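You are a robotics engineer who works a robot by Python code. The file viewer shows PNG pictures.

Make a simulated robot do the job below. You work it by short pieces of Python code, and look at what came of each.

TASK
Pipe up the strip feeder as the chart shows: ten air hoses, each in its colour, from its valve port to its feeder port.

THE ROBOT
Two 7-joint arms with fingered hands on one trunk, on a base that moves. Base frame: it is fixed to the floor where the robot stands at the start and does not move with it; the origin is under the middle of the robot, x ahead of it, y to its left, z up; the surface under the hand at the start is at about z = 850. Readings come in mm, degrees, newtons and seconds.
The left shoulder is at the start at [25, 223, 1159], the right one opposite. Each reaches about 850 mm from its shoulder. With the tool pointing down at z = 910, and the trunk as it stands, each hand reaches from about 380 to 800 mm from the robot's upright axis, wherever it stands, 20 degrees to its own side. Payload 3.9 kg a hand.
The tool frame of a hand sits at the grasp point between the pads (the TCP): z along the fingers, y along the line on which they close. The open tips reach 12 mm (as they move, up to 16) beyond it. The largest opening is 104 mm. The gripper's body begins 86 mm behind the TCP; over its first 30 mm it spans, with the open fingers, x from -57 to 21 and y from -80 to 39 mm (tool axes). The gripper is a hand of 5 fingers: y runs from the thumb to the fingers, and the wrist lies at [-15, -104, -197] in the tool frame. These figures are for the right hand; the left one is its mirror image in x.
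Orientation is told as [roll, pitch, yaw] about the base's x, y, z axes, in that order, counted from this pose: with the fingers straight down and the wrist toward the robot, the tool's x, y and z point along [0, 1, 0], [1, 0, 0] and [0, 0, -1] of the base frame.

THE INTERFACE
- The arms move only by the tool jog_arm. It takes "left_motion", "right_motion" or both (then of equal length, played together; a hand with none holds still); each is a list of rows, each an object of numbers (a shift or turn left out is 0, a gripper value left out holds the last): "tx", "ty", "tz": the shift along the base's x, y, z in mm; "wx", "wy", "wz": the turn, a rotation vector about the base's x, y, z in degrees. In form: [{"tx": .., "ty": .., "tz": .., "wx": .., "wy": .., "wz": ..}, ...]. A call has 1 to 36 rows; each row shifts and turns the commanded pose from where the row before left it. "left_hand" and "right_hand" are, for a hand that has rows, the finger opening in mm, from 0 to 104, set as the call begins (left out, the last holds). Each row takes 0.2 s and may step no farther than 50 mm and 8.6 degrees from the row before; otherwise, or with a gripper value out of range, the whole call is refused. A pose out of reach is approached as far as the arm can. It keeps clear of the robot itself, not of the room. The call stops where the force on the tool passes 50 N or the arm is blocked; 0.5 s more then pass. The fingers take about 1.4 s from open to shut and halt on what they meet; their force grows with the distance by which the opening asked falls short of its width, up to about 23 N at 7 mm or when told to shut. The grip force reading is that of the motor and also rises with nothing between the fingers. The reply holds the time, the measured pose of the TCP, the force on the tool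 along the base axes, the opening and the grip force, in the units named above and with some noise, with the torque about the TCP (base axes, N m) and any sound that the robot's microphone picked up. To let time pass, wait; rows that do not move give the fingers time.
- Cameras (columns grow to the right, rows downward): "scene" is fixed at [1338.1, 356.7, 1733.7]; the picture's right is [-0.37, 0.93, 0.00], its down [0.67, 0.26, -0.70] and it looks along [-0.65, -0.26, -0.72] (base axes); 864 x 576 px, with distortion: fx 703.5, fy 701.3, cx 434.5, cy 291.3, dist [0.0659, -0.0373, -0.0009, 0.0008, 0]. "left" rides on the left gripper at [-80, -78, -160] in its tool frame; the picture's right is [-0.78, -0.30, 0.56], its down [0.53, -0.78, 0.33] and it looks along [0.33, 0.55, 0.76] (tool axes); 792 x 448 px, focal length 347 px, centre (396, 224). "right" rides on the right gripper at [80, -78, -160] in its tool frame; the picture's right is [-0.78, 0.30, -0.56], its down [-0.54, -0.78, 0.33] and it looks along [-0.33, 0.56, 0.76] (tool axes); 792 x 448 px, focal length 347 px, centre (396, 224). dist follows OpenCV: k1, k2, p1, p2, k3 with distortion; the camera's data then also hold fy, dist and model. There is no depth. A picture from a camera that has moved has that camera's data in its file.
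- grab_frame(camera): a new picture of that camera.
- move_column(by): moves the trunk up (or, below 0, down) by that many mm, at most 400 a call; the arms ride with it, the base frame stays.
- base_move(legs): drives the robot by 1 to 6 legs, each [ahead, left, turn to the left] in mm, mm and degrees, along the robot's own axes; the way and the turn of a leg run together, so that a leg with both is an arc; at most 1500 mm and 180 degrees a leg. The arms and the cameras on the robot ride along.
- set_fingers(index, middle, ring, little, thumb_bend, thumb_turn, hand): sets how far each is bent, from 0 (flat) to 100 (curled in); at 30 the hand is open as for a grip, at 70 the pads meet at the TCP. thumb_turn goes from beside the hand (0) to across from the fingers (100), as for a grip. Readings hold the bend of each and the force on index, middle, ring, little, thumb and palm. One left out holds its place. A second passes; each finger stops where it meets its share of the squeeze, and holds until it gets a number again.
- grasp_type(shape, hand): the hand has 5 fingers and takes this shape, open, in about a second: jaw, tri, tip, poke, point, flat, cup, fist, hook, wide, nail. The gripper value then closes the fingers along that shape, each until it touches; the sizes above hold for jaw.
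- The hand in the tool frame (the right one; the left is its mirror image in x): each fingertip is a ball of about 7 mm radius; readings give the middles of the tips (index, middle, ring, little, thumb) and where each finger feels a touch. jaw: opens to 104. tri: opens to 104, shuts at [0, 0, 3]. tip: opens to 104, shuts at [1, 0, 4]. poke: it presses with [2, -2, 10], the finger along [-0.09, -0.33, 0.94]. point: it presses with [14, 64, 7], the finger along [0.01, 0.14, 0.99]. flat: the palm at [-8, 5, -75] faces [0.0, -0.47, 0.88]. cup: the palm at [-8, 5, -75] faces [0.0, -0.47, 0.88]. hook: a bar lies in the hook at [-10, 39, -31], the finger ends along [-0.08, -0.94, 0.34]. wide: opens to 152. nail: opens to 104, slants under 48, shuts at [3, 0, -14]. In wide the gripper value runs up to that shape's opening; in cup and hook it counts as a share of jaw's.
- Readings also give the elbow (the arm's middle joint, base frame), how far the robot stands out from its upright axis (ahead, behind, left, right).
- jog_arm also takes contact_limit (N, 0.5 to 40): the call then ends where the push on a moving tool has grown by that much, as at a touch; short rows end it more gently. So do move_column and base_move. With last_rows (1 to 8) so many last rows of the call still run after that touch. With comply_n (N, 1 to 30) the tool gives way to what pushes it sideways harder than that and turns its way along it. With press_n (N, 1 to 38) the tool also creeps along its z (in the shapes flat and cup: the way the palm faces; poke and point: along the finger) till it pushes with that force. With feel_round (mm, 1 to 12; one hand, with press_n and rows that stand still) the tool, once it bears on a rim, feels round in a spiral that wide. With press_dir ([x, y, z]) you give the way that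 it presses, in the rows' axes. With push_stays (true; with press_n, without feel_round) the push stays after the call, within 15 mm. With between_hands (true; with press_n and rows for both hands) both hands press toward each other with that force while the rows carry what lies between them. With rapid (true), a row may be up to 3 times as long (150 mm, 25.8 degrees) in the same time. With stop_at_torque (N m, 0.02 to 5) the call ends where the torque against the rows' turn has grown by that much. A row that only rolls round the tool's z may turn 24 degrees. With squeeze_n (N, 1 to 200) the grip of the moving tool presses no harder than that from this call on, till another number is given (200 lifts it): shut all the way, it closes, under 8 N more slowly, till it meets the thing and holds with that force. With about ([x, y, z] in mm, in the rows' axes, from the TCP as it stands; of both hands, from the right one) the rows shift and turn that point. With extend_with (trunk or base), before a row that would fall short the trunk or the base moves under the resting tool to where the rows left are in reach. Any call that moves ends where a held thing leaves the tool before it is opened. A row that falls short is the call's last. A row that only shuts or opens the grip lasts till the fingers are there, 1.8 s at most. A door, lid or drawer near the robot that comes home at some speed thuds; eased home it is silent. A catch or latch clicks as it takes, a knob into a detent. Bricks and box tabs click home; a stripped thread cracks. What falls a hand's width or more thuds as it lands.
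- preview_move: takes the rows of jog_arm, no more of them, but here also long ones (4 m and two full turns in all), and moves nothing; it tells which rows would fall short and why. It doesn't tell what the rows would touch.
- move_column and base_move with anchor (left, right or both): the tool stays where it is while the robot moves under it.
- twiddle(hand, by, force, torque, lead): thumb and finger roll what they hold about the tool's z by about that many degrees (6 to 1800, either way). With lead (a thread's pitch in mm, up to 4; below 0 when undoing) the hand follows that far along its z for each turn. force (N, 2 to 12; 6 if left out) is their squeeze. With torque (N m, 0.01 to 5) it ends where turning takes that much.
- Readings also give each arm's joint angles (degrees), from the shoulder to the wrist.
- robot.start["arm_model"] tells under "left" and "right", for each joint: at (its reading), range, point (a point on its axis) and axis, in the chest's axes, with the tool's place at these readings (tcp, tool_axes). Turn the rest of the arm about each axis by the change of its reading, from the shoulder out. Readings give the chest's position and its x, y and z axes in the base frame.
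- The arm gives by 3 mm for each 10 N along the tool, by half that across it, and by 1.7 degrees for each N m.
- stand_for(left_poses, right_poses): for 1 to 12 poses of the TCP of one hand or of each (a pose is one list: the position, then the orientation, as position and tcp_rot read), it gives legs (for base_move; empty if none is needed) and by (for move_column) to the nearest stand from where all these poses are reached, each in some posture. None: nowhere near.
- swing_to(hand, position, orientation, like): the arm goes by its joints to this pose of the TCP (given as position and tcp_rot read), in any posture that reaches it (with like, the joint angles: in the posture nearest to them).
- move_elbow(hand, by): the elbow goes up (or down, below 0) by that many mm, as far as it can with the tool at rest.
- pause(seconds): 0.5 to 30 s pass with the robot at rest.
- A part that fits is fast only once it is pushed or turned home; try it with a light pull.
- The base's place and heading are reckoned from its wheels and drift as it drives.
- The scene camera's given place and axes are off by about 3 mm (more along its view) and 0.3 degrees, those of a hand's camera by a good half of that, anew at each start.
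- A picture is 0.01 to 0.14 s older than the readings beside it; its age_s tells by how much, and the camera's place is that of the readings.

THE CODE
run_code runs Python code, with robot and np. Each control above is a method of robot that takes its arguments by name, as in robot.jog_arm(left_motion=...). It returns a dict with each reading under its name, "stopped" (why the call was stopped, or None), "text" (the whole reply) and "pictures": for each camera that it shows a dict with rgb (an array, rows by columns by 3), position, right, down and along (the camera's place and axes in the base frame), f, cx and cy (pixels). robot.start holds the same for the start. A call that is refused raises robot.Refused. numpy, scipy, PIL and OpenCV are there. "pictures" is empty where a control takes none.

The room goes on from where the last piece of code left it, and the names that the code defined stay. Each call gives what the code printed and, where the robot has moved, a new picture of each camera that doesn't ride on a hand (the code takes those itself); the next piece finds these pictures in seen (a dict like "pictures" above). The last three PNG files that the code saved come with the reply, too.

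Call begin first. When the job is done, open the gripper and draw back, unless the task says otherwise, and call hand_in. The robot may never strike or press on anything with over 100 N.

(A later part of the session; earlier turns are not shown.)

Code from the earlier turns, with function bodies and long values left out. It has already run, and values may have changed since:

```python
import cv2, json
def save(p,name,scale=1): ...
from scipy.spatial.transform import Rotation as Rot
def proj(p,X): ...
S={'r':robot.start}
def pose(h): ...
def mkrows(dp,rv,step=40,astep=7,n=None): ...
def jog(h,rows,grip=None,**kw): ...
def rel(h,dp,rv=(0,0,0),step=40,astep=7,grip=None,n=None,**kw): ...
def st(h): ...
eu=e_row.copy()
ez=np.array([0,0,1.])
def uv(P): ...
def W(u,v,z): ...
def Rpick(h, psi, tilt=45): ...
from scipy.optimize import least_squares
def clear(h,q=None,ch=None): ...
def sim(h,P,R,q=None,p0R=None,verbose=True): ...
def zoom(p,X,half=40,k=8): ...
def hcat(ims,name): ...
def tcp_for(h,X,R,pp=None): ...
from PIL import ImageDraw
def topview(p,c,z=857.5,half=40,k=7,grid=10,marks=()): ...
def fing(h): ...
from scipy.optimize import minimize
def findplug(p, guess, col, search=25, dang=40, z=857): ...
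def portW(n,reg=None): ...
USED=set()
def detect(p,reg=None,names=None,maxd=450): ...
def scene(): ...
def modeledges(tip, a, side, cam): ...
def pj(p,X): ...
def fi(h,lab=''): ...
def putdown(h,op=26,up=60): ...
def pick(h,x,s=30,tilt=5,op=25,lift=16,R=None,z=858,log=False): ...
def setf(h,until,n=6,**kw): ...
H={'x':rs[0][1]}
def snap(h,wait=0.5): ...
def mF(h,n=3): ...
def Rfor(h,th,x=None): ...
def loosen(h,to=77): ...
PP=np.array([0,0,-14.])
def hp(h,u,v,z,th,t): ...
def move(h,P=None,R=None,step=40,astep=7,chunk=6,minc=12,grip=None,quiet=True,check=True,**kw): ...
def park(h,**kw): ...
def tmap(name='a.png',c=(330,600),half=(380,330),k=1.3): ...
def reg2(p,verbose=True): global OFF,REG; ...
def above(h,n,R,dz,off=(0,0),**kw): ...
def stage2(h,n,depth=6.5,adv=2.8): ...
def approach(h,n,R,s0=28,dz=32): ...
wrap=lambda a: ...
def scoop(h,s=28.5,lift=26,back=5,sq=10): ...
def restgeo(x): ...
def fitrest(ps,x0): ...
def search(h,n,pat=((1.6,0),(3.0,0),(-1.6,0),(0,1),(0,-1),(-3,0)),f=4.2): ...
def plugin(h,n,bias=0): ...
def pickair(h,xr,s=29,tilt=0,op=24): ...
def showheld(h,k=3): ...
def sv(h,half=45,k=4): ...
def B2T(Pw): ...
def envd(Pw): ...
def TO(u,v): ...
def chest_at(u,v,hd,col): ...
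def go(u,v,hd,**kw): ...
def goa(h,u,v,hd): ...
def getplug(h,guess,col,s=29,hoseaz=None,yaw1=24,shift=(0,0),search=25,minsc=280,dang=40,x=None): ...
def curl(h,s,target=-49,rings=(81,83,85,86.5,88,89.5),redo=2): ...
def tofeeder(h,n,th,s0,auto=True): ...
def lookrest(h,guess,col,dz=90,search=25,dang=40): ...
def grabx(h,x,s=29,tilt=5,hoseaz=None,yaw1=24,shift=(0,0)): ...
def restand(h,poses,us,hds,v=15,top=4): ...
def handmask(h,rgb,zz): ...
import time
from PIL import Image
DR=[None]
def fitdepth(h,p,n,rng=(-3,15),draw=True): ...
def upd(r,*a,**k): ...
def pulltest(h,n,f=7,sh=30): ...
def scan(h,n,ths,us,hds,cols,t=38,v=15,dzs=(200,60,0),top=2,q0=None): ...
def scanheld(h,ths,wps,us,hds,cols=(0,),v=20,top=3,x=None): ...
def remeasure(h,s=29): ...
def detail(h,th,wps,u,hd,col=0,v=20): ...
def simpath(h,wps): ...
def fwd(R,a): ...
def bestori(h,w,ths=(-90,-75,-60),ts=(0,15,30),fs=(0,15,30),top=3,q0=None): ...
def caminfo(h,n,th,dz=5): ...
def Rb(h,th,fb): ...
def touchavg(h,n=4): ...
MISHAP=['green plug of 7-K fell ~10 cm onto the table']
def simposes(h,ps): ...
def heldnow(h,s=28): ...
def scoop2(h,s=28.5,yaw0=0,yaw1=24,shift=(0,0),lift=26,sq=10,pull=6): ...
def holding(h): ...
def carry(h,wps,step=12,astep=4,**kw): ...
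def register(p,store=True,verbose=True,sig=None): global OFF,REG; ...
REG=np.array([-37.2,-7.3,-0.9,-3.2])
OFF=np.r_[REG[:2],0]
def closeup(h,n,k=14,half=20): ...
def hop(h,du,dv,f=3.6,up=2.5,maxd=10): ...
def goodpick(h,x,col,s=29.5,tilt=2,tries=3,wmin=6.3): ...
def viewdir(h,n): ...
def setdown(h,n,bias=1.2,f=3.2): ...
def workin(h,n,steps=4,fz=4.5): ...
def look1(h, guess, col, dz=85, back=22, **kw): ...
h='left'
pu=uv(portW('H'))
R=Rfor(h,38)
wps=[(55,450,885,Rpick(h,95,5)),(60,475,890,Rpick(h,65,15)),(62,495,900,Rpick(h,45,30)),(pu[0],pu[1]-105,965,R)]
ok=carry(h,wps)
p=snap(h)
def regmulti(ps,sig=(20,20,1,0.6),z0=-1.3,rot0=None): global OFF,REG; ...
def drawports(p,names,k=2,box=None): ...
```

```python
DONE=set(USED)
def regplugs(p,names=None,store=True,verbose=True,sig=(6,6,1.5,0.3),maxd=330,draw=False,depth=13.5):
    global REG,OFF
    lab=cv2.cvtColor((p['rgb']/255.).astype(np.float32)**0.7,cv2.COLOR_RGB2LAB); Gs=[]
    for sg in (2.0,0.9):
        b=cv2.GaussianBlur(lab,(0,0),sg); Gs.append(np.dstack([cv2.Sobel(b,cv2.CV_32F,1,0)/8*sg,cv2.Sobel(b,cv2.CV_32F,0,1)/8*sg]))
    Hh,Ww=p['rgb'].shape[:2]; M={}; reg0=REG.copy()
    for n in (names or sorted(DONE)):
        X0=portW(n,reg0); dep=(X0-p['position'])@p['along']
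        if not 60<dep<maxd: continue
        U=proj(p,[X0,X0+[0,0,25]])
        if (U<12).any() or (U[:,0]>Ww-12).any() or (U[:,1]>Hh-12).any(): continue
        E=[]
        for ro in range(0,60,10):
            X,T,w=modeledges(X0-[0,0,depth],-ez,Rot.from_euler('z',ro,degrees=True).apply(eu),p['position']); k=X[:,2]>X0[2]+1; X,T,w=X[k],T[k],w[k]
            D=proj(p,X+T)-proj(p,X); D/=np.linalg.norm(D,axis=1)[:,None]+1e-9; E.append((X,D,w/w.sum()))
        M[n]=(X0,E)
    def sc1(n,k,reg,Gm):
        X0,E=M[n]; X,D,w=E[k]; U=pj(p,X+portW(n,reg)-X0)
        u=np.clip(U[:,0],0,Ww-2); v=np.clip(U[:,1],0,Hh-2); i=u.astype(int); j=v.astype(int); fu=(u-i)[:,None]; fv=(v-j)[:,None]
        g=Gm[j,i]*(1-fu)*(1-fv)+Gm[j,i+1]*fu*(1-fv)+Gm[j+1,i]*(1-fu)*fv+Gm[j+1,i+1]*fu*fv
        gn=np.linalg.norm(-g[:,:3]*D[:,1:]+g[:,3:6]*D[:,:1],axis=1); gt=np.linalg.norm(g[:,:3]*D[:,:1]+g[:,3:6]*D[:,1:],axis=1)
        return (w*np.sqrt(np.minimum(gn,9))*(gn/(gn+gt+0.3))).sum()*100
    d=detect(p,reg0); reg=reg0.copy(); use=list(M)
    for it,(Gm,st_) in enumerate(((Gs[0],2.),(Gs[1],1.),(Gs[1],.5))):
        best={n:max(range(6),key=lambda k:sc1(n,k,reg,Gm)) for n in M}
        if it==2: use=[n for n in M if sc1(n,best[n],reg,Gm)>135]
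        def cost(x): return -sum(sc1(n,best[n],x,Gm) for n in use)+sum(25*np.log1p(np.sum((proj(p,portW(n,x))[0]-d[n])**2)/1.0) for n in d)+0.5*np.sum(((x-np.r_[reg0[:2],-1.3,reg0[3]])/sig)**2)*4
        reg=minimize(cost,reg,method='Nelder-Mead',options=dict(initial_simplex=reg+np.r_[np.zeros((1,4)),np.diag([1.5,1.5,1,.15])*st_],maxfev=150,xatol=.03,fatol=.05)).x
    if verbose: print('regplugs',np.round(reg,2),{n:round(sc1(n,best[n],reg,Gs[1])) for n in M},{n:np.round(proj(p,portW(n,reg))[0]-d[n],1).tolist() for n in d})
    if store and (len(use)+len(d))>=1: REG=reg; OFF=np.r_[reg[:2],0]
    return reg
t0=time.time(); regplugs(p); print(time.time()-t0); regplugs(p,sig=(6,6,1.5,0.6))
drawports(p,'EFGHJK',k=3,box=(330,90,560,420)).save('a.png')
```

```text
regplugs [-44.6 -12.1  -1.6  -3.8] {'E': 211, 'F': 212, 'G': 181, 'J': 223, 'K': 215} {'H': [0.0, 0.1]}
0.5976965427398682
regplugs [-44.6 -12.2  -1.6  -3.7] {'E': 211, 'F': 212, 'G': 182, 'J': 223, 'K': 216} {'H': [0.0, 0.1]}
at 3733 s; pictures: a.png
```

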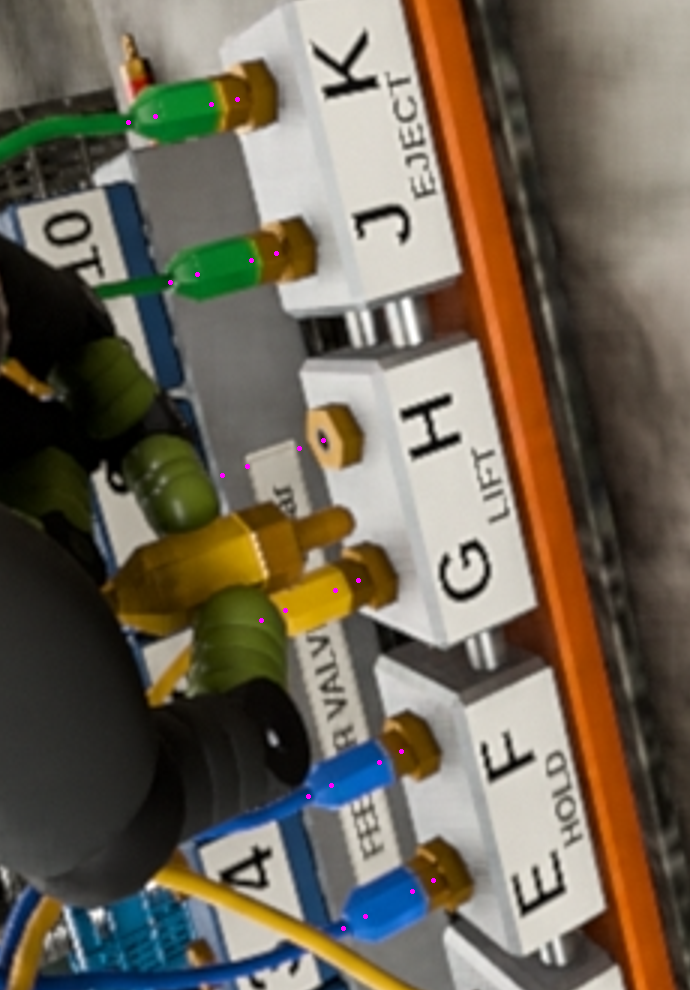

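```python
_register2=register
def register(p,store=True,verbose=True,sig=None):
    if sig is not None or len(detect(p))>=3: return _register2(p,store,verbose,sig)
    return regplugs(p,store=store,verbose=verbose,sig=(3,3,1.2,0.15))
R=Rfor(h,38)
above(h,'H',R,42,(0,-40),step=10,astep=3,check=False,contact_limit=5); fi(h); register(snap(h))
sc=approach(h,'H',R,29.5); print(clear(h))
```

```text
[74.0, 100.0, 82.0, 83.0, 50.0, 100.0] idx [ -3.9   9.9 -13.4] mid [  8.7  -1.9 -58.5] th [ -3.7 -13.4 -10.2] ff [7.3, 0.0, 0.0, 0.0, 7.2, 0.0] [[-3.5, 5.9, -11.0], None, None, None, [-4.0, -7.5, -10.8]] None
regplugs [-44.4  -9.1  -1.2  -3.7] {'E': 213, 'F': 209, 'G': 215, 'J': 222, 'K': 224} {'H': [-0.1, -0.2]}
reg2 failed
regplugs [-43.9 -10.1  -2.8  -3.8] {'10': 69, '6': 37, '7': 19, '8': 40, '9': 73, 'F': 216, 'G': 221, 'J': 217, 'K': 230} {'H': [-0.2, -0.4]}
pin [ -3.6  -1.  -10.8] held [ -3.9   0.7 -11.5  29.2 -48.5   8.1  57.8] score 200 tip-port [-1.7  0.3 34.7] lean [-0.5 -1.6]
 [74.0, 100.0, 82.0, 83.0, 50.0, 100.0] idx [ -3.9   9.9 -13.4] mid [  8.7  -1.9 -58.5] th [ -3.7 -13.4 -10.2] ff [7.3, 0.0, 0.0, 0.0, 7.1, 0.0] [[-4.2, 5.7, -11.0], None, None, None, [-4.6, -8.3, -10.7]] None
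regplugs [-44.5 -11.3  -1.5  -3.7] {'10': 61, '6': 22, '7': 12, '8': 20, '9': 42, 'F': 204, 'G': 214, 'J': 222, 'K': 214} {'H': [-0.3, -0.1]}
pin [ -3.6  -1.  -10.8] held [ -3.6   0.6 -11.3  29.8 -48.    8.4  27.3] score 198 tip-port [-1.2  1.1 13. ] lean [-0.4  0.6]
(84, 'palm', 'feeder')
at 3743 s; pictures: scene, a.png, b.png
```

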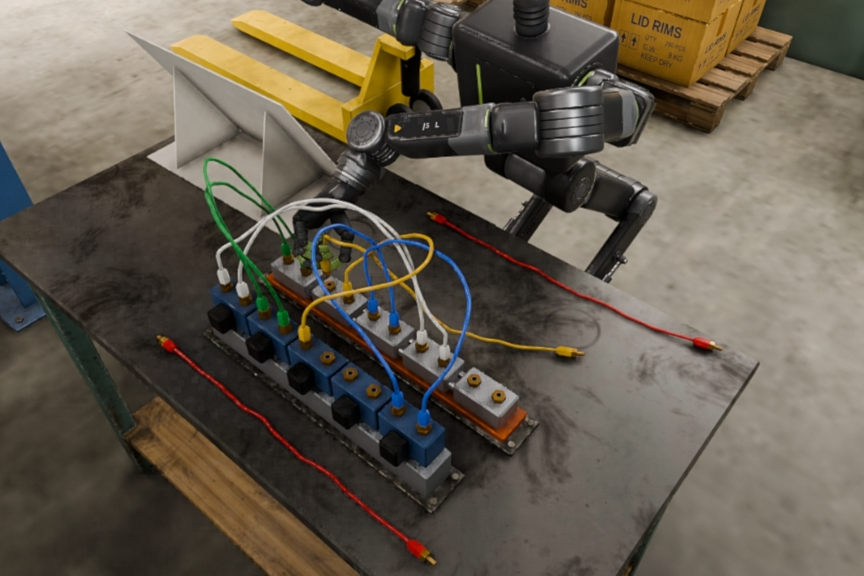

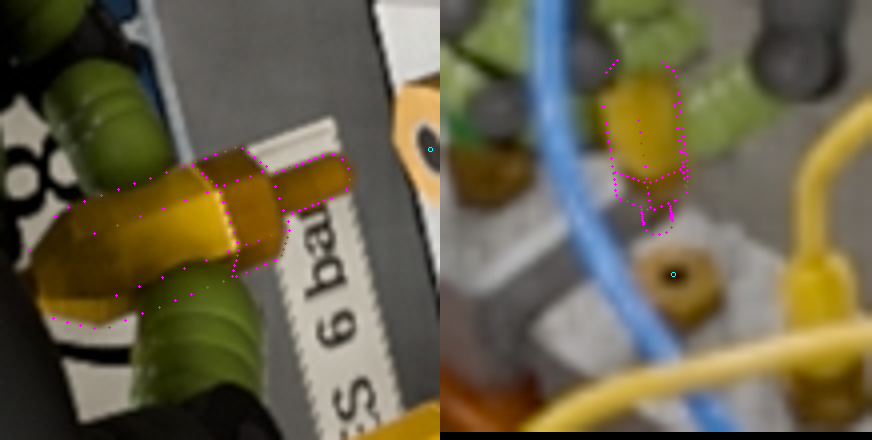

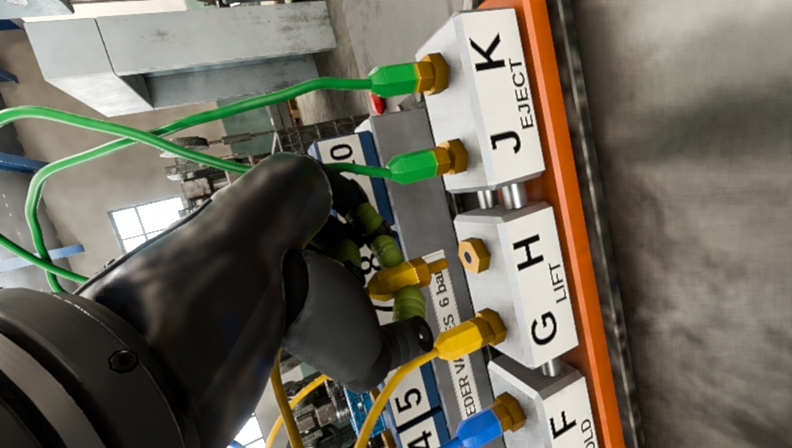

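```python
d=setdown(h,'H',bias=0.8)
```

```text
regplugs [-44.7 -11.5  -2.   -3.6] {'10': 42, '6': 40, '7': 15, '8': 26, '9': 43, 'G': 207, 'J': 221, 'K': 219} {'H': [-0.2, -0.1]}
pin [ -3.6  -1.  -10.8] held [ -3.9   0.6 -11.6  29.3 -49.3   7.3  51.9] score 202 tip-port [0.7 0.1 7.5] lean [ 0.2 -1.5]
regplugs [-44.  -10.9  -0.4  -3.4] {'10': 52, '6': 45, '7': 10, '8': 25, '9': 40, 'G': 198, 'J': 218, 'K': 212} {'H': [-0.2, -0.2]}
pin [ -3.6  -1.  -10.8] held [ -3.7   0.6 -11.3  29.8 -48.6   8.2  27.3] score 194 tip-port [-0.4  1.   3.8] lean [-0.3  1. ]
went down 7.5 from 3.8 [0.5 0.5 4.8]
regplugs [-44.4 -11.5  -1.2  -3.3] {'10': 49, '6': 68, '7': 16, '8': 27, '9': 34, 'G': 186, 'J': 225, 'K': 223} {}
H depth 2.3 lean -0.5 score 176
 [74.0, 100.0, 82.0, 83.0, 50.0, 100.0] idx [ -3.9   9.9 -13.4] mid [  8.7  -1.9 -58.5] th [ -3.7 -13.4 -10.2] ff [7.6, 0.1, 0.1, 0.0, 7.7, 0.0] [[-3.8, 5.9, -11.0], None, None, None, [-4.2, -8.3, -10.5]] None
at 3753 s; pictures: scene, a.png
```

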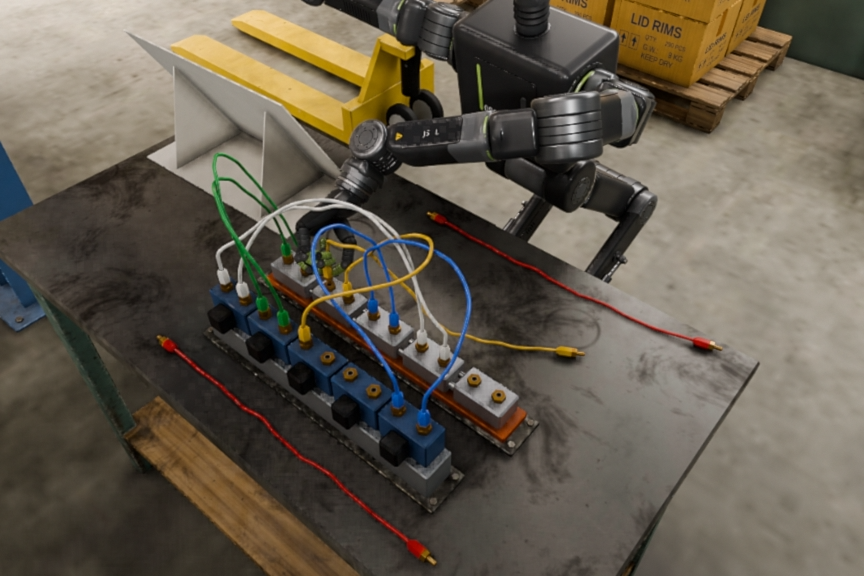

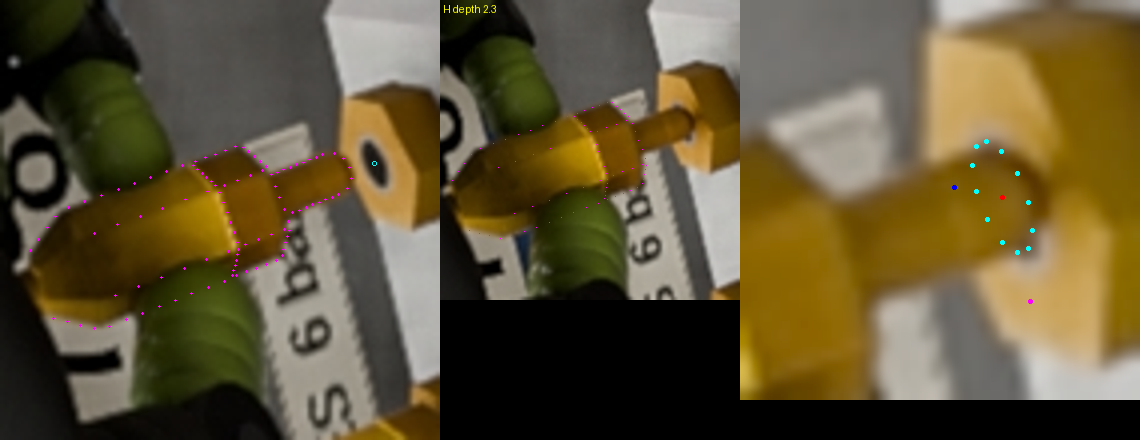

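```python
hop(h,0.7,1.7,f=3.6); p=snap(h); register(p); d,i2=fitdepth(h,p,'H'); hcat([i2,closeup(h,'H',k=10)[0]],'a.png'); fi(h)
```

```text
down 2.0 [-0.7  0.6  3.7]
regplugs [-43.6 -12.1  -0.8  -3.2] {'10': 44, '6': 75, '7': 20, '8': 53, '9': 37, 'G': 176, 'J': 226, 'K': 220} {}
H depth 3.8 lean -2.2 score 172
 [74.0, 100.0, 82.0, 83.0, 50.0, 100.0] idx [ -3.9   9.9 -13.4] mid [  8.7  -1.9 -58.5] th [ -3.7 -13.4 -10.2] ff [8.7, 0.1, 0.1, 0.0, 7.4, 0.0] [[-5.6, 6.0, -10.7], None, None, None, [-4.2, -7.7, -11.1]] None
at 3758 s; pictures: scene, a.png
```

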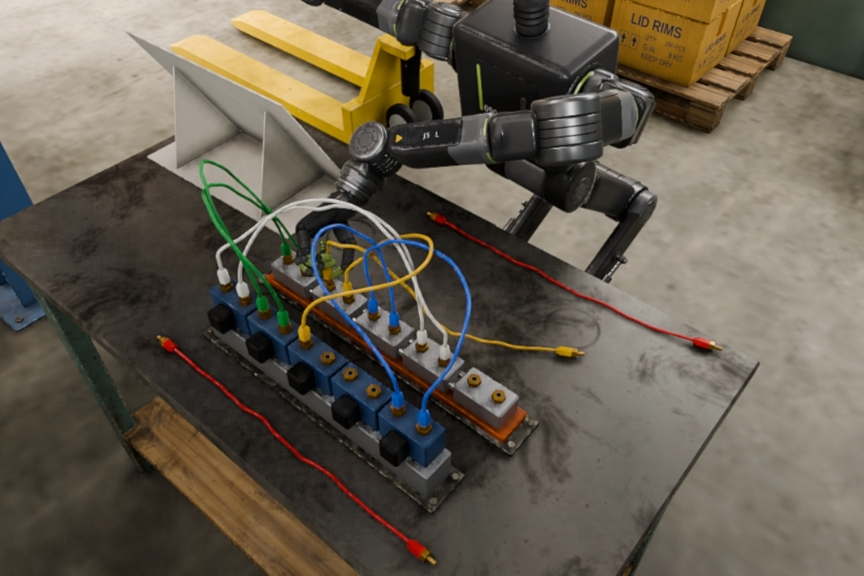

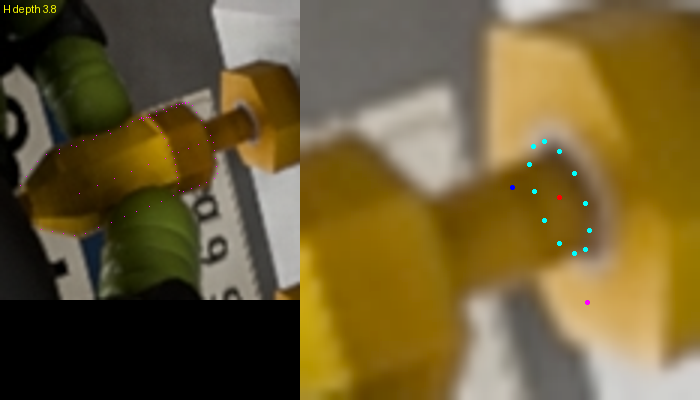

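```python
def wiggle(h,n,fz=5.8,rounds=1):
    wh=viewdir(h,n); l=np.cross(ez,wh); F=mF(h,3)-H['F0']; base_=np.r_[np.clip(F[:2]*0.7,-1,1),0]
    for k in range(rounds):
        for d_ in (base_*(k==0),wh*1.1,-wh*2.2,wh*1.1+l*0.7,-l*1.4,l*0.7):
            r=jog(h,mkrows(d_+[0,0,np.clip((F[2]-fz)*0.55,-1.3,0.3)],(0,0,0),n=1)+[{}]*3); F=np.array(r[h+'_mean force'])-H['F0']; print('  ',np.round([F@wh,F@l,F[2]],1),r[h+'_finger forces'][0],r[h+'_finger forces'][4])
            if r['stopped'] or F[2]>8: break
    p=snap(h); register(p); DR[0]=(1,9); d,i2=fitdepth(h,p,n); DR[0]=None; hcat([i2,closeup(h,n,k=10)[0]],'b.png'); return d
d=wiggle(h,'H')
if d>4.5:
    DR[0]=(1,10); loosen(h); d2,im=stage2(h,'H',d); DR[0]=None; im.resize((600,600)).save('a.png'); fi(h); save(snap(h),'c.png')
```

```text
[-0.2  0.3  4.8] 7.8 7.8
   [-0.9  0.8  5.1] 7.6 7.9
   [0.8 0.7 5. ] 8.2 7.6
   [0.6 0.2 6.7] 8.8 7.7
   [-0.8  1.7  5.3] 7.5 8.2
   [0.1 0.8 5.8] 8.0 7.8
regplugs [-43.8 -11.4  -0.6  -3.1] {'10': 46, '6': 85, '7': 23, '8': 69, '9': 37, 'G': 178, 'J': 224, 'K': 225} {}
H depth 4.6 lean -0.5 score 172
loosened [75.0, 100.0, 79.0, 80.0, 50.0, 100.0] [24.8, -8.9, -17.8] [8.0, 0.0, 0.1, 0.0, 8.2, 0.0]
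H depth 7.1 lean -8.9 score 104
pinch error [-0.1  0.8  1.1]
 [57.0, 100.0, 77.0, 77.0, 54.0, 98.0] idx [-6.3 23.8  3.9] mid [  7.1  -1.7 -58.1] th [ -4.4 -32.4   3.1] ff [0.0, 0.0, 0.0, 0.0, 0.0, 0.0] None None
at 3775 s; pictures: scene, b.png, a.png, c.png
```

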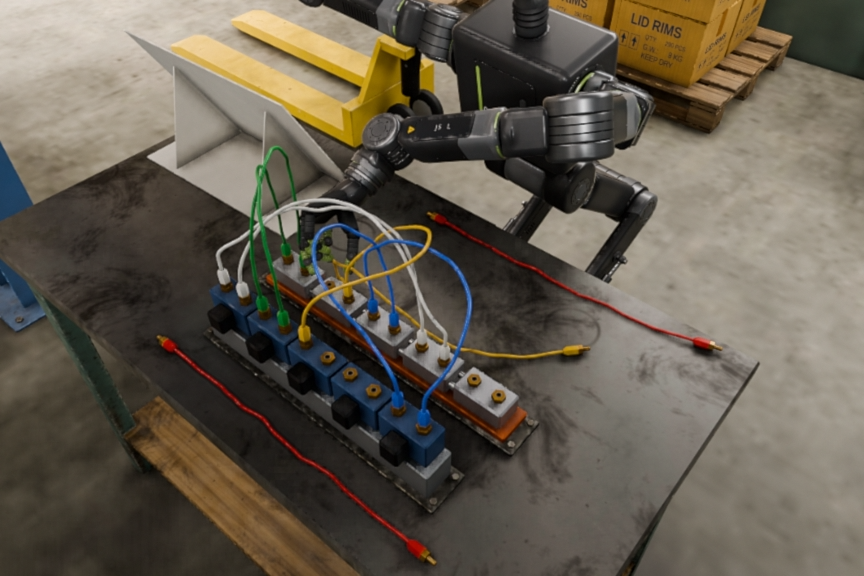

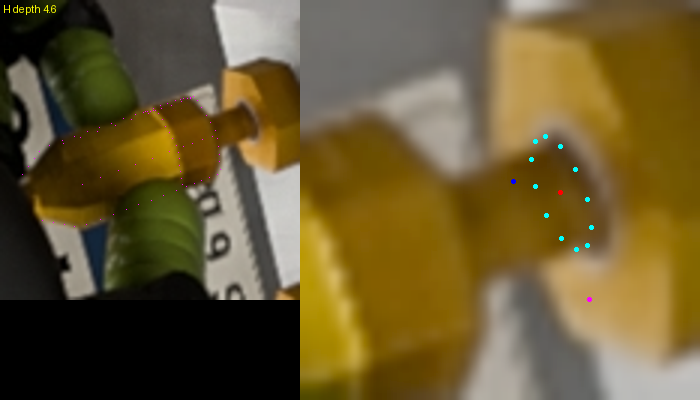

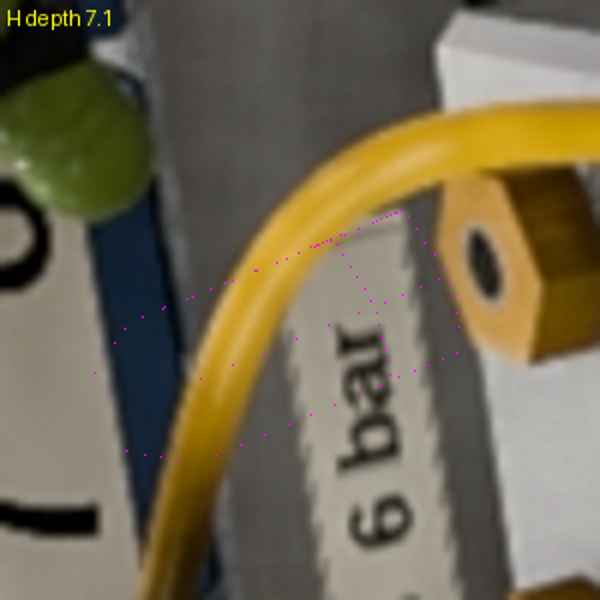

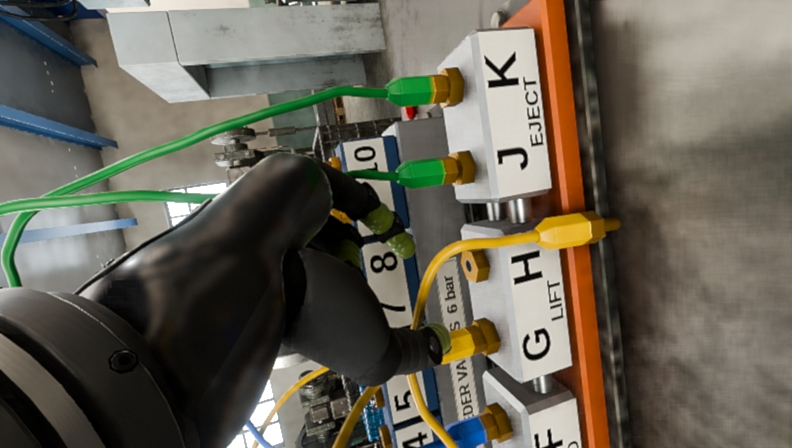

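```python
USED.discard('H'); MISHAP.append('yellow plug came out of H during regrip and dangled over the feeder')
q=scene(); a1=zoom(q,portW('H')+[0,0,10],60,6)[0]
setf(h,lambda f:f[2][1]>22,ring=50,little=50)
r=rel(h,W(-10,-30,30),step=8,contact_limit=3); r=rel(h,W(0,-70,15),step=10,contact_limit=3)
p=snap(h); save(p,'b.png'); q=scene(); hcat([a1,zoom(q,portW('H')+[0,0,10],60,6)[0]],'a.png')
```

```text
at 3783 s; pictures: scene, b.png, a.png
```

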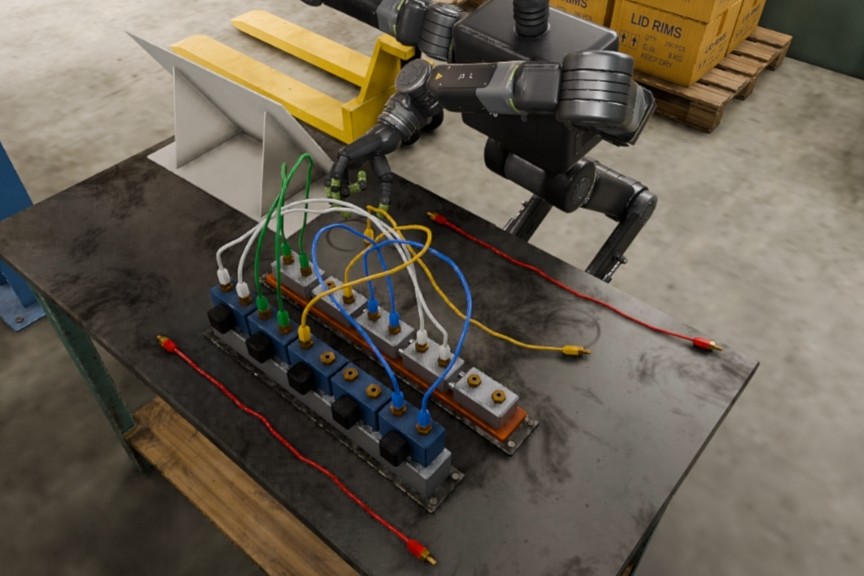

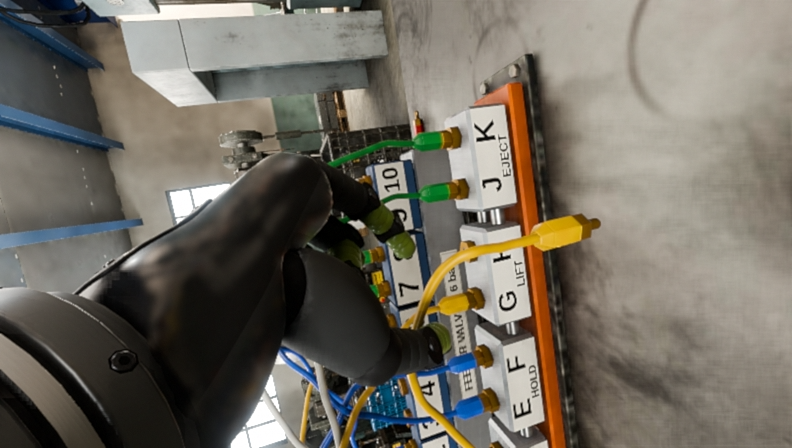

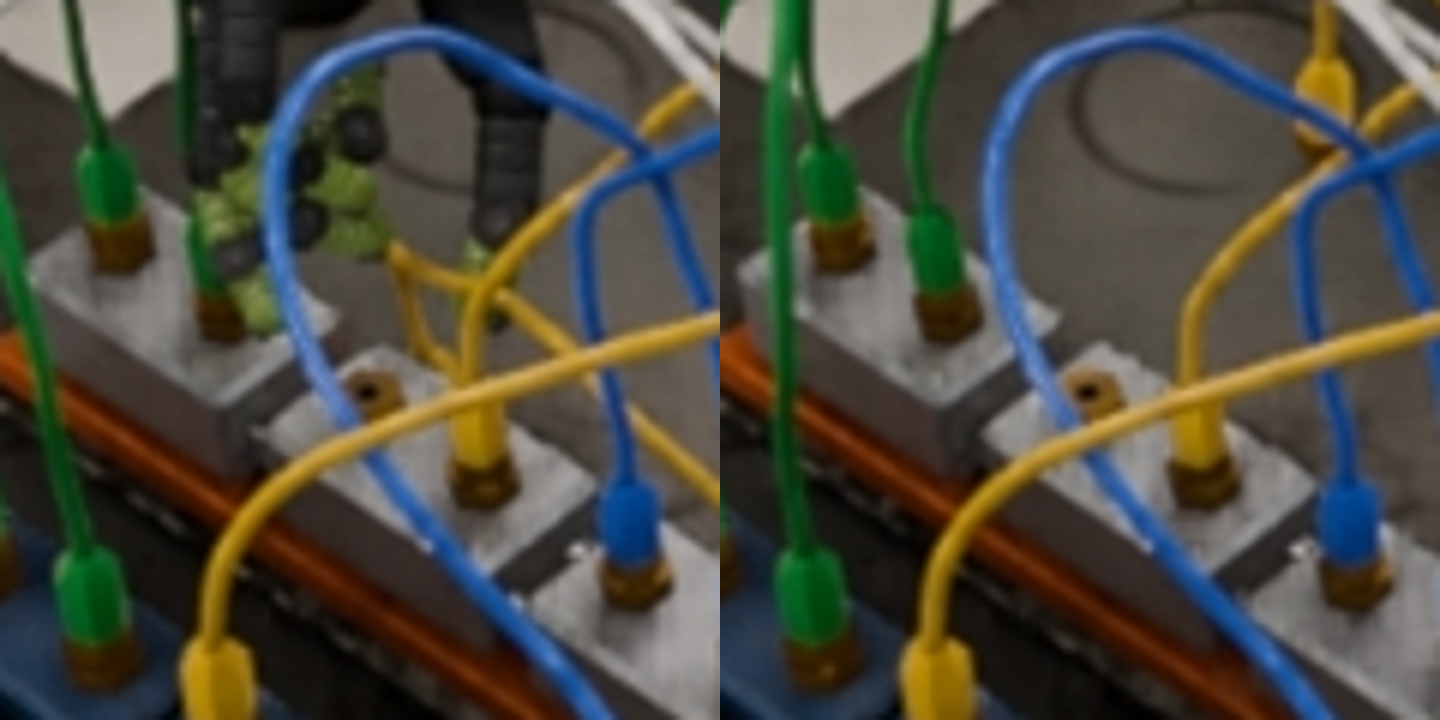

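```python
def ray(p,px):
    d=p['along']+p['right']*(px[0]-p['cx'])/p['f']+p['down']*(px[1]-p['cy'])/p['f']; return d
d1=ray(p,(565,231)); best=[]
for dep in (170,185,200,215):
    X=p['position']+d1*dep; print(dep,np.round(uv(X)),np.round(proj(q,X)[0]))
P,R=pose(h); print('thumb',uv(P+R@np.array(S['r'][h+'_fingertips'][4])),'tcp',uv(P))
zoom(q,(370,225),40,10)[0].save('a.png')
```

```text
170 [ 43. 489. 924.] [374. 231.]
185 [ 45. 502. 914.] [370. 240.]
200 [ 48. 514. 903.] [367. 249.]
215 [ 50. 527. 893.] [364. 257.]
thumb [ 86.4 508.3 994.1] tcp [ 61.1 528.6 999.5]
at 3783 s; pictures: a.png
```

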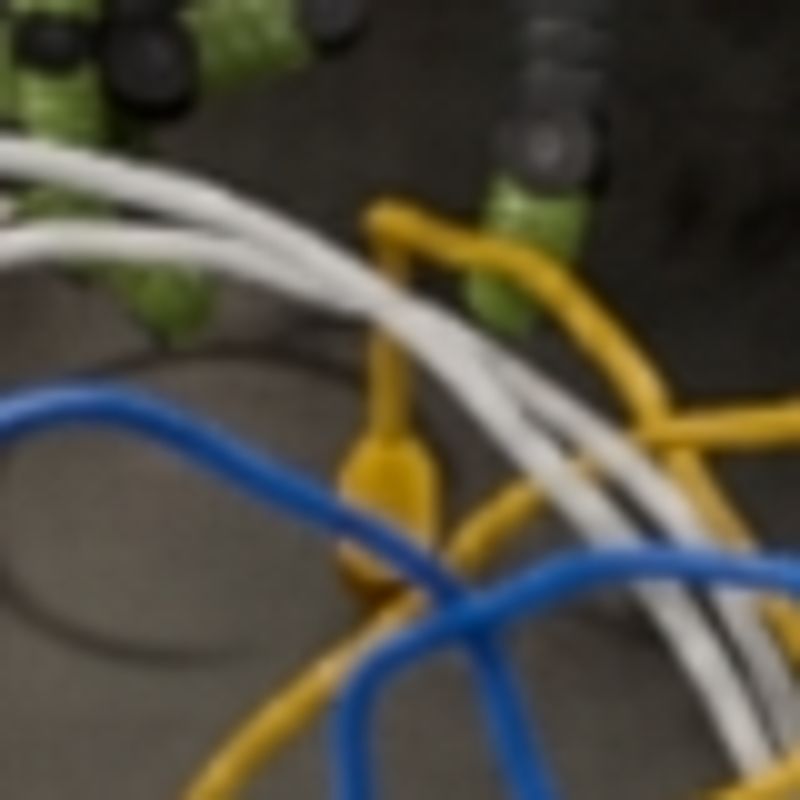

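```python
for d_ in ((-10,-45,-42),(22,0,-30),(28,0,-25),(12,0,-18)):
    r=rel(h,W(*d_),step=8,contact_limit=3)
    if r['stopped']: break
save(snap(h),'a.png'); print(clear(h))
r=rel(h,W(-12,-35,0),step=6,contact_limit=3); save(snap(h),'b.png'); st(h)
```

```text
(54, 'cam', 'table')
left t 3794.1 pos [457.6, -45.4, 886.4] rot [49.2, -0.1, -70.4] F [0.0, 0.5, 0.2] T [0.03, -0.01, -0.03] w 41.0 gf 0.0 ff [0.1, 0.0, 0.0, 0.1, 0.0, 0.0] q [128.0, 17.6, -119.9, 135.0, 43.4, -88.2, 65.5]
at 3794 s; pictures: scene, a.png, b.png
```

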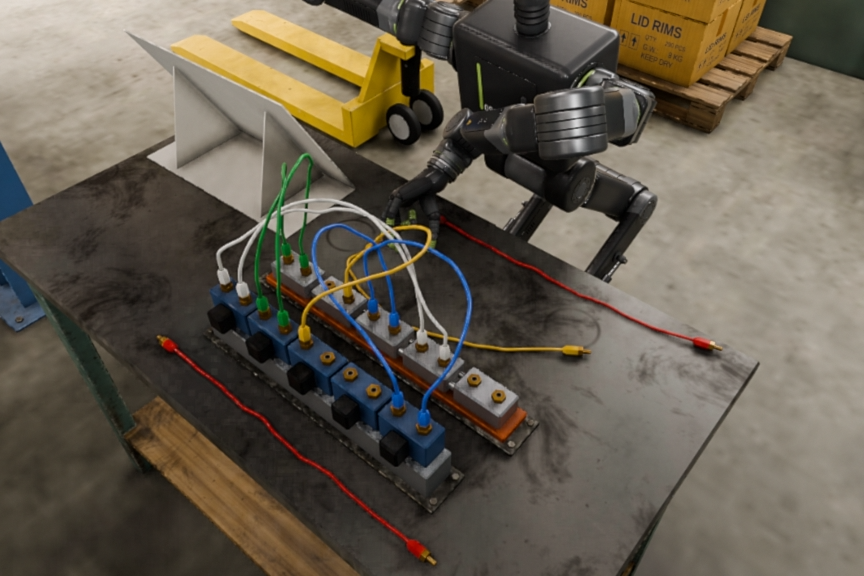

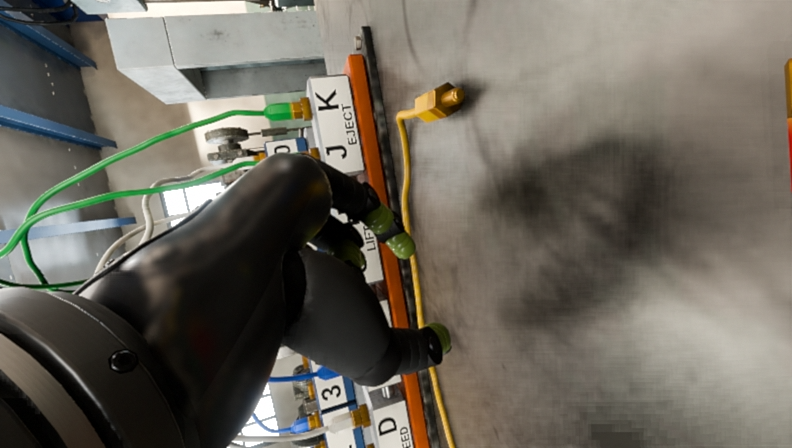

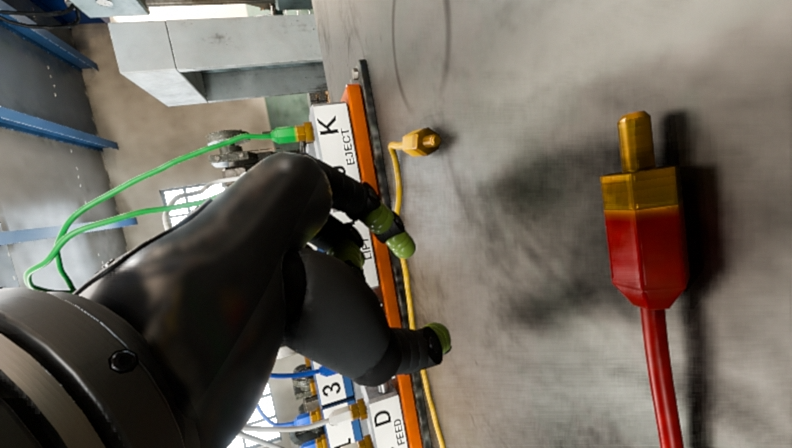

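```python
rel(h,(0,0,70),step=15); upd(robot.grasp_type(shape='nail',hand=h)); jog(h,[{}]*2,grip=25,squeeze_n=200)
P_,R_=hp(h,60,500,960,20,0); simposes(h,[(P_,R_)]); move(h,P_,R_,step=20,astep=6)
p=snap(h); save(p,'b.png'); topview(p,(60,510),854,100,4,grid=20).save('a.png')
```

```text
sim err 0 marg 14 (120, 'palm', 'feeder') [109.  39. -85. 101.  98. -62.   3.]
at 3802 s; pictures: scene, b.png, a.png
```

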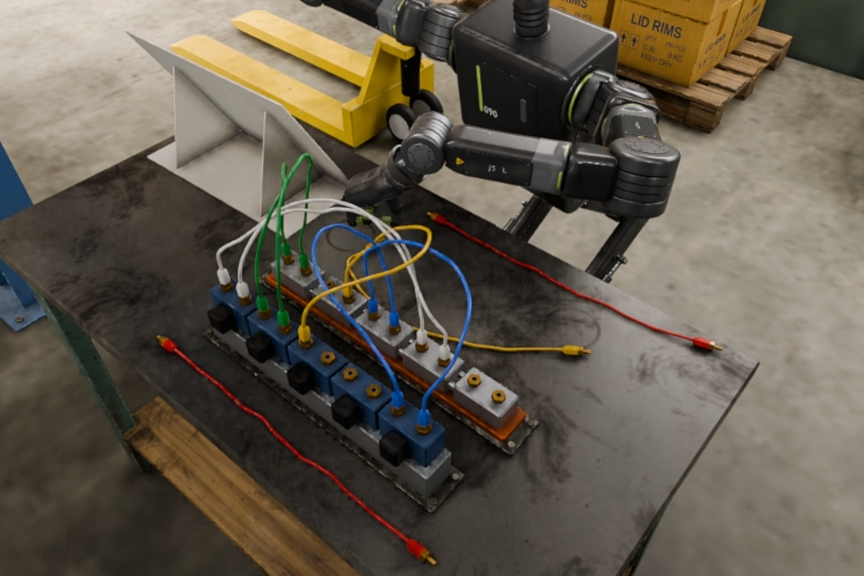

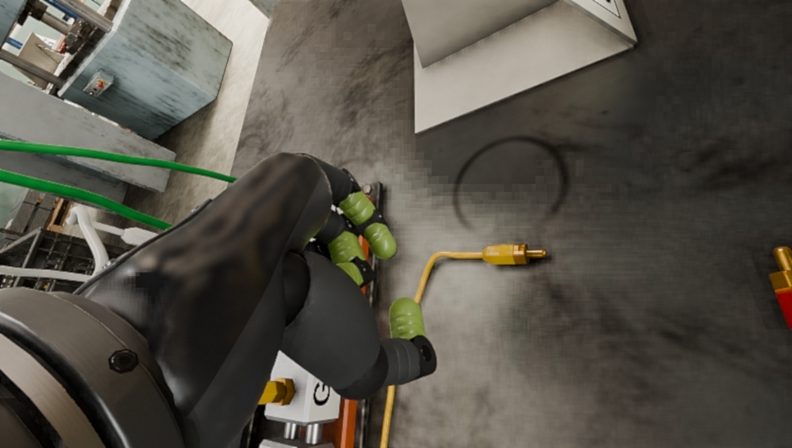

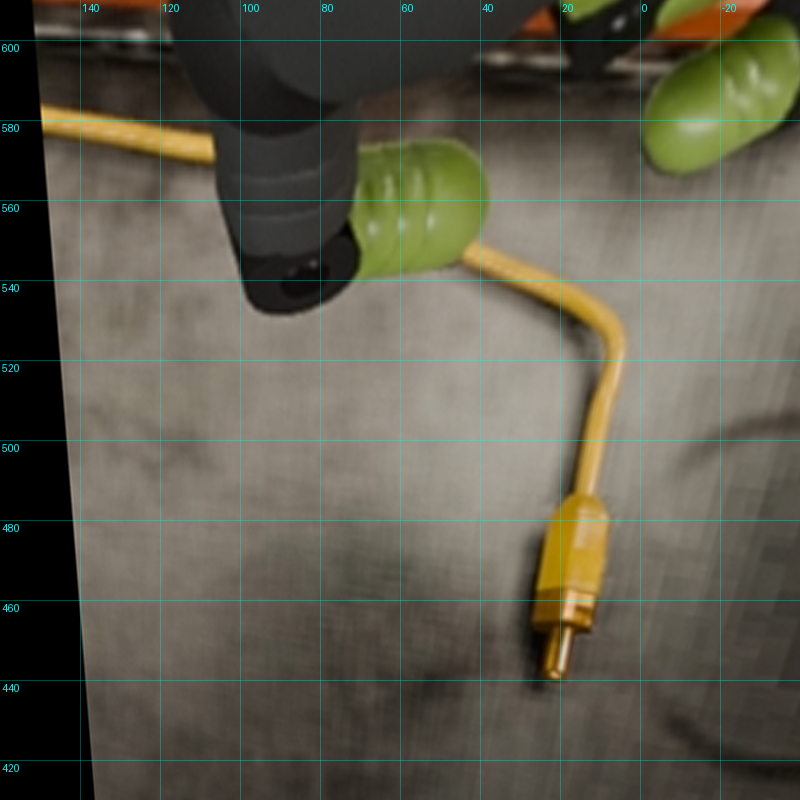

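```python
x,sc,im=findplug(p,(22,440,170),'yellow'); xr,ims=fitrest([p],x); print(x,xr)
x=xr[:3].copy(); ok=pick(h,x,s=29.5,tilt=2,lift=10)
if ok:
    for (u_,v_,z_,th) in ((-5,470,872,25),(-30,475,872,60),(-40,470,872,88),(-10,450,872,90)):
        R=Rpick(h,th,2); P_=tcp_for(h,W(u_,v_,z_),R); q_,e_,w_=sim(h,P_,R)
        if w_[0]<12: break
        move(h,P_,R,step=8,astep=5,minc=10)
    fing(h); putdown(h,up=50)
    P,R=pose(h); G=uv(P+R@PP); x,xr=lookrest(h,(G[0]-29,G[1],-90),'yellow',search=30,dang=60); save(S['lastp'],'b.png')
```

```text
[(215, [23.0, 439.0, 171.0, 3.0, 47.0]), (215, [23.0, 439.0, 171.0, 3.0, 47.0]), (215, [22.0, 440.0, 172.0, 5.0, 48.0])]
[ 22.3 439.5 171.9] [ 22.5 439.3 171.1   3.1  47.5]
  idx [ -3.1  10.  -14.4] mid [  8.4  -3.4 -58.4] thumb [ -1.7 -12.8 -15.9] touch [[-3.2, 5.2, -14.3], None, None, None, [-1.9, -7.9, -16.6]] ff [20.4, 0.0, 0.0, 0.0, 20.4, 0.0] w 8.0 F [0.3, 0.3, -0.4] pos [ 17.1 469.8 851.5]
sim err 0 marg 37 (68, 'palm', 'table') [107.  29. -96. 107.  77. -52.  27.]
sim err 0 marg 36 (65, 'cam', 'chart') [109.  19. -99. 107.  60. -71.  74.]
sim err 0 marg 29 (18, 'cam', 'chart') [ 114.    8. -103.  101.   65.  -86.  103.]
sim err 0 marg 29 (29, 'cam', 'chart') [ 118.   11. -105.  110.   67.  -86.  109.]
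  idx [ -3.9   9.6 -13.4] mid [  8.2  -2.1 -58.6] thumb [ -3.5 -12.9 -15.3] touch [[-4.7, 5.7, -14.5], None, None, None, [-3.1, -7.3, -16.9]] ff [20.7, 0.0, 0.0, 0.1, 20.6, 0.0] w 7.5 F [-0.1, -0.3, -0.4] pos [ -5.1 450.9 857.7]
STOPPED: stopped in row 7 (left hand): the force on the tool changed by as much as was asked; the commanded pose now lies on the row's line, as far along as the tool got
[(220, [-37.0, 444.0, -111.0, 15.0, 40.0]), (220, [-37.0, 444.0, -112.0, 14.0, 40.0]), (220, [-37.0, 444.0, -111.0, 14.0, 39.0])]
flat [ -38.1  442.7 -113.1] 803 rest [ -37.   443.8 -111.4   14.6   39.6]
at 3826 s; pictures: scene, a.png, b.png
```

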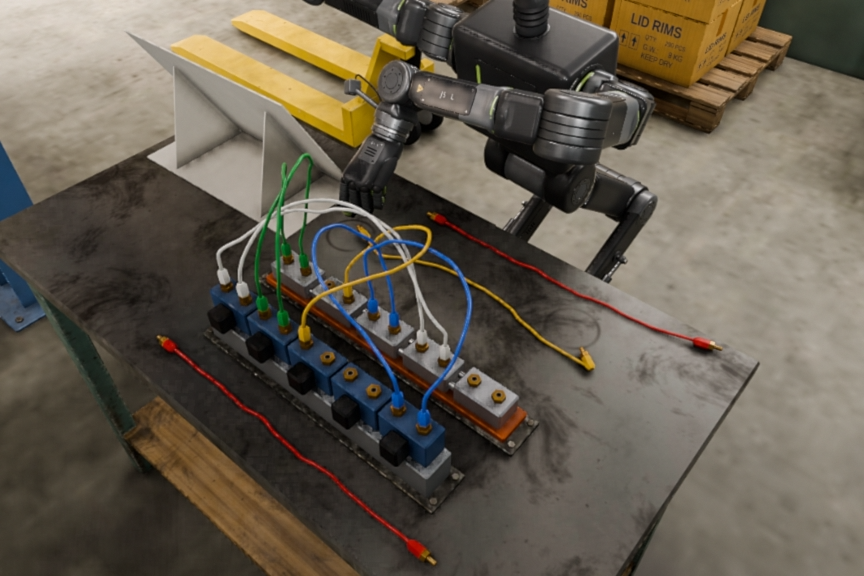

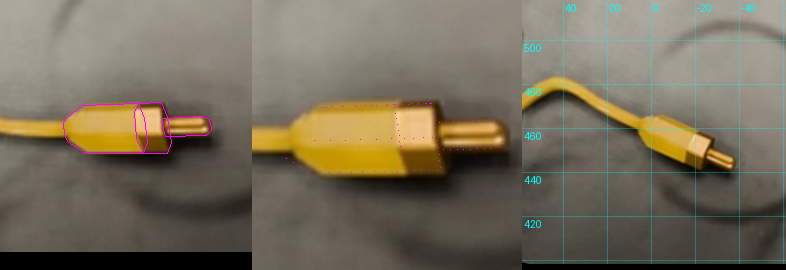

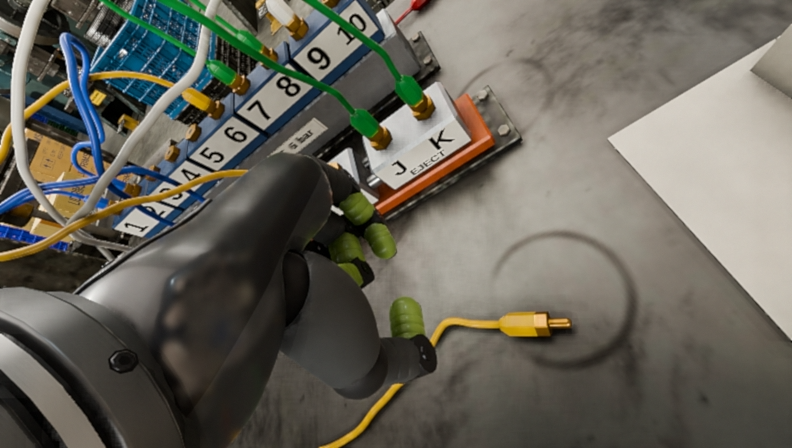

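```python
park('left'); go(250,-120,8); tmap('c.png',c=(300,470),half=(380,150),k=1.3)
xR,imR=look1('right',(-39,437,-111),'yellow'); print(clear('right'))
h='left'; P_,R_=hp(h,500,470,960,110,0); simposes(h,[(P_,R_)]); move(h,P_,R_,step=30,astep=7)
p=snap(h); save(p,'b.png'); hcat(imR+[topview(p,(480,465),854,70,3,grid=20)],'a.png')
```

```text
drive clearance (101, 'right', 'tcp', 'chart') (170, 'right', 'tcp', 'chart')
base u,v [ 246.8 -129.8] head -13.7
sim err 0 marg 19 (56, 'palm', 'chart') [ 108.   61.  -85.  108. -118.   89. -109.]
[(225, [-39.0, 437.0, -112.0, 4.0, -5.0]), (225, [-39.0, 437.0, -112.0, 4.0, -5.0]), (225, [-39.0, 437.0, -112.0, 4.0, -5.0])]
[ -38.   435.7 -114.6] 597 [ -38.6  437.  -112.4    4.1   -4.8]
(57, 'palm', 'chart')
sim err 0 marg 21 (160, 'palm', 'table') [112.  41. -89.  93.  65. -84.  68.]
at 3843 s; pictures: scene, c.png, b.png, a.png
```

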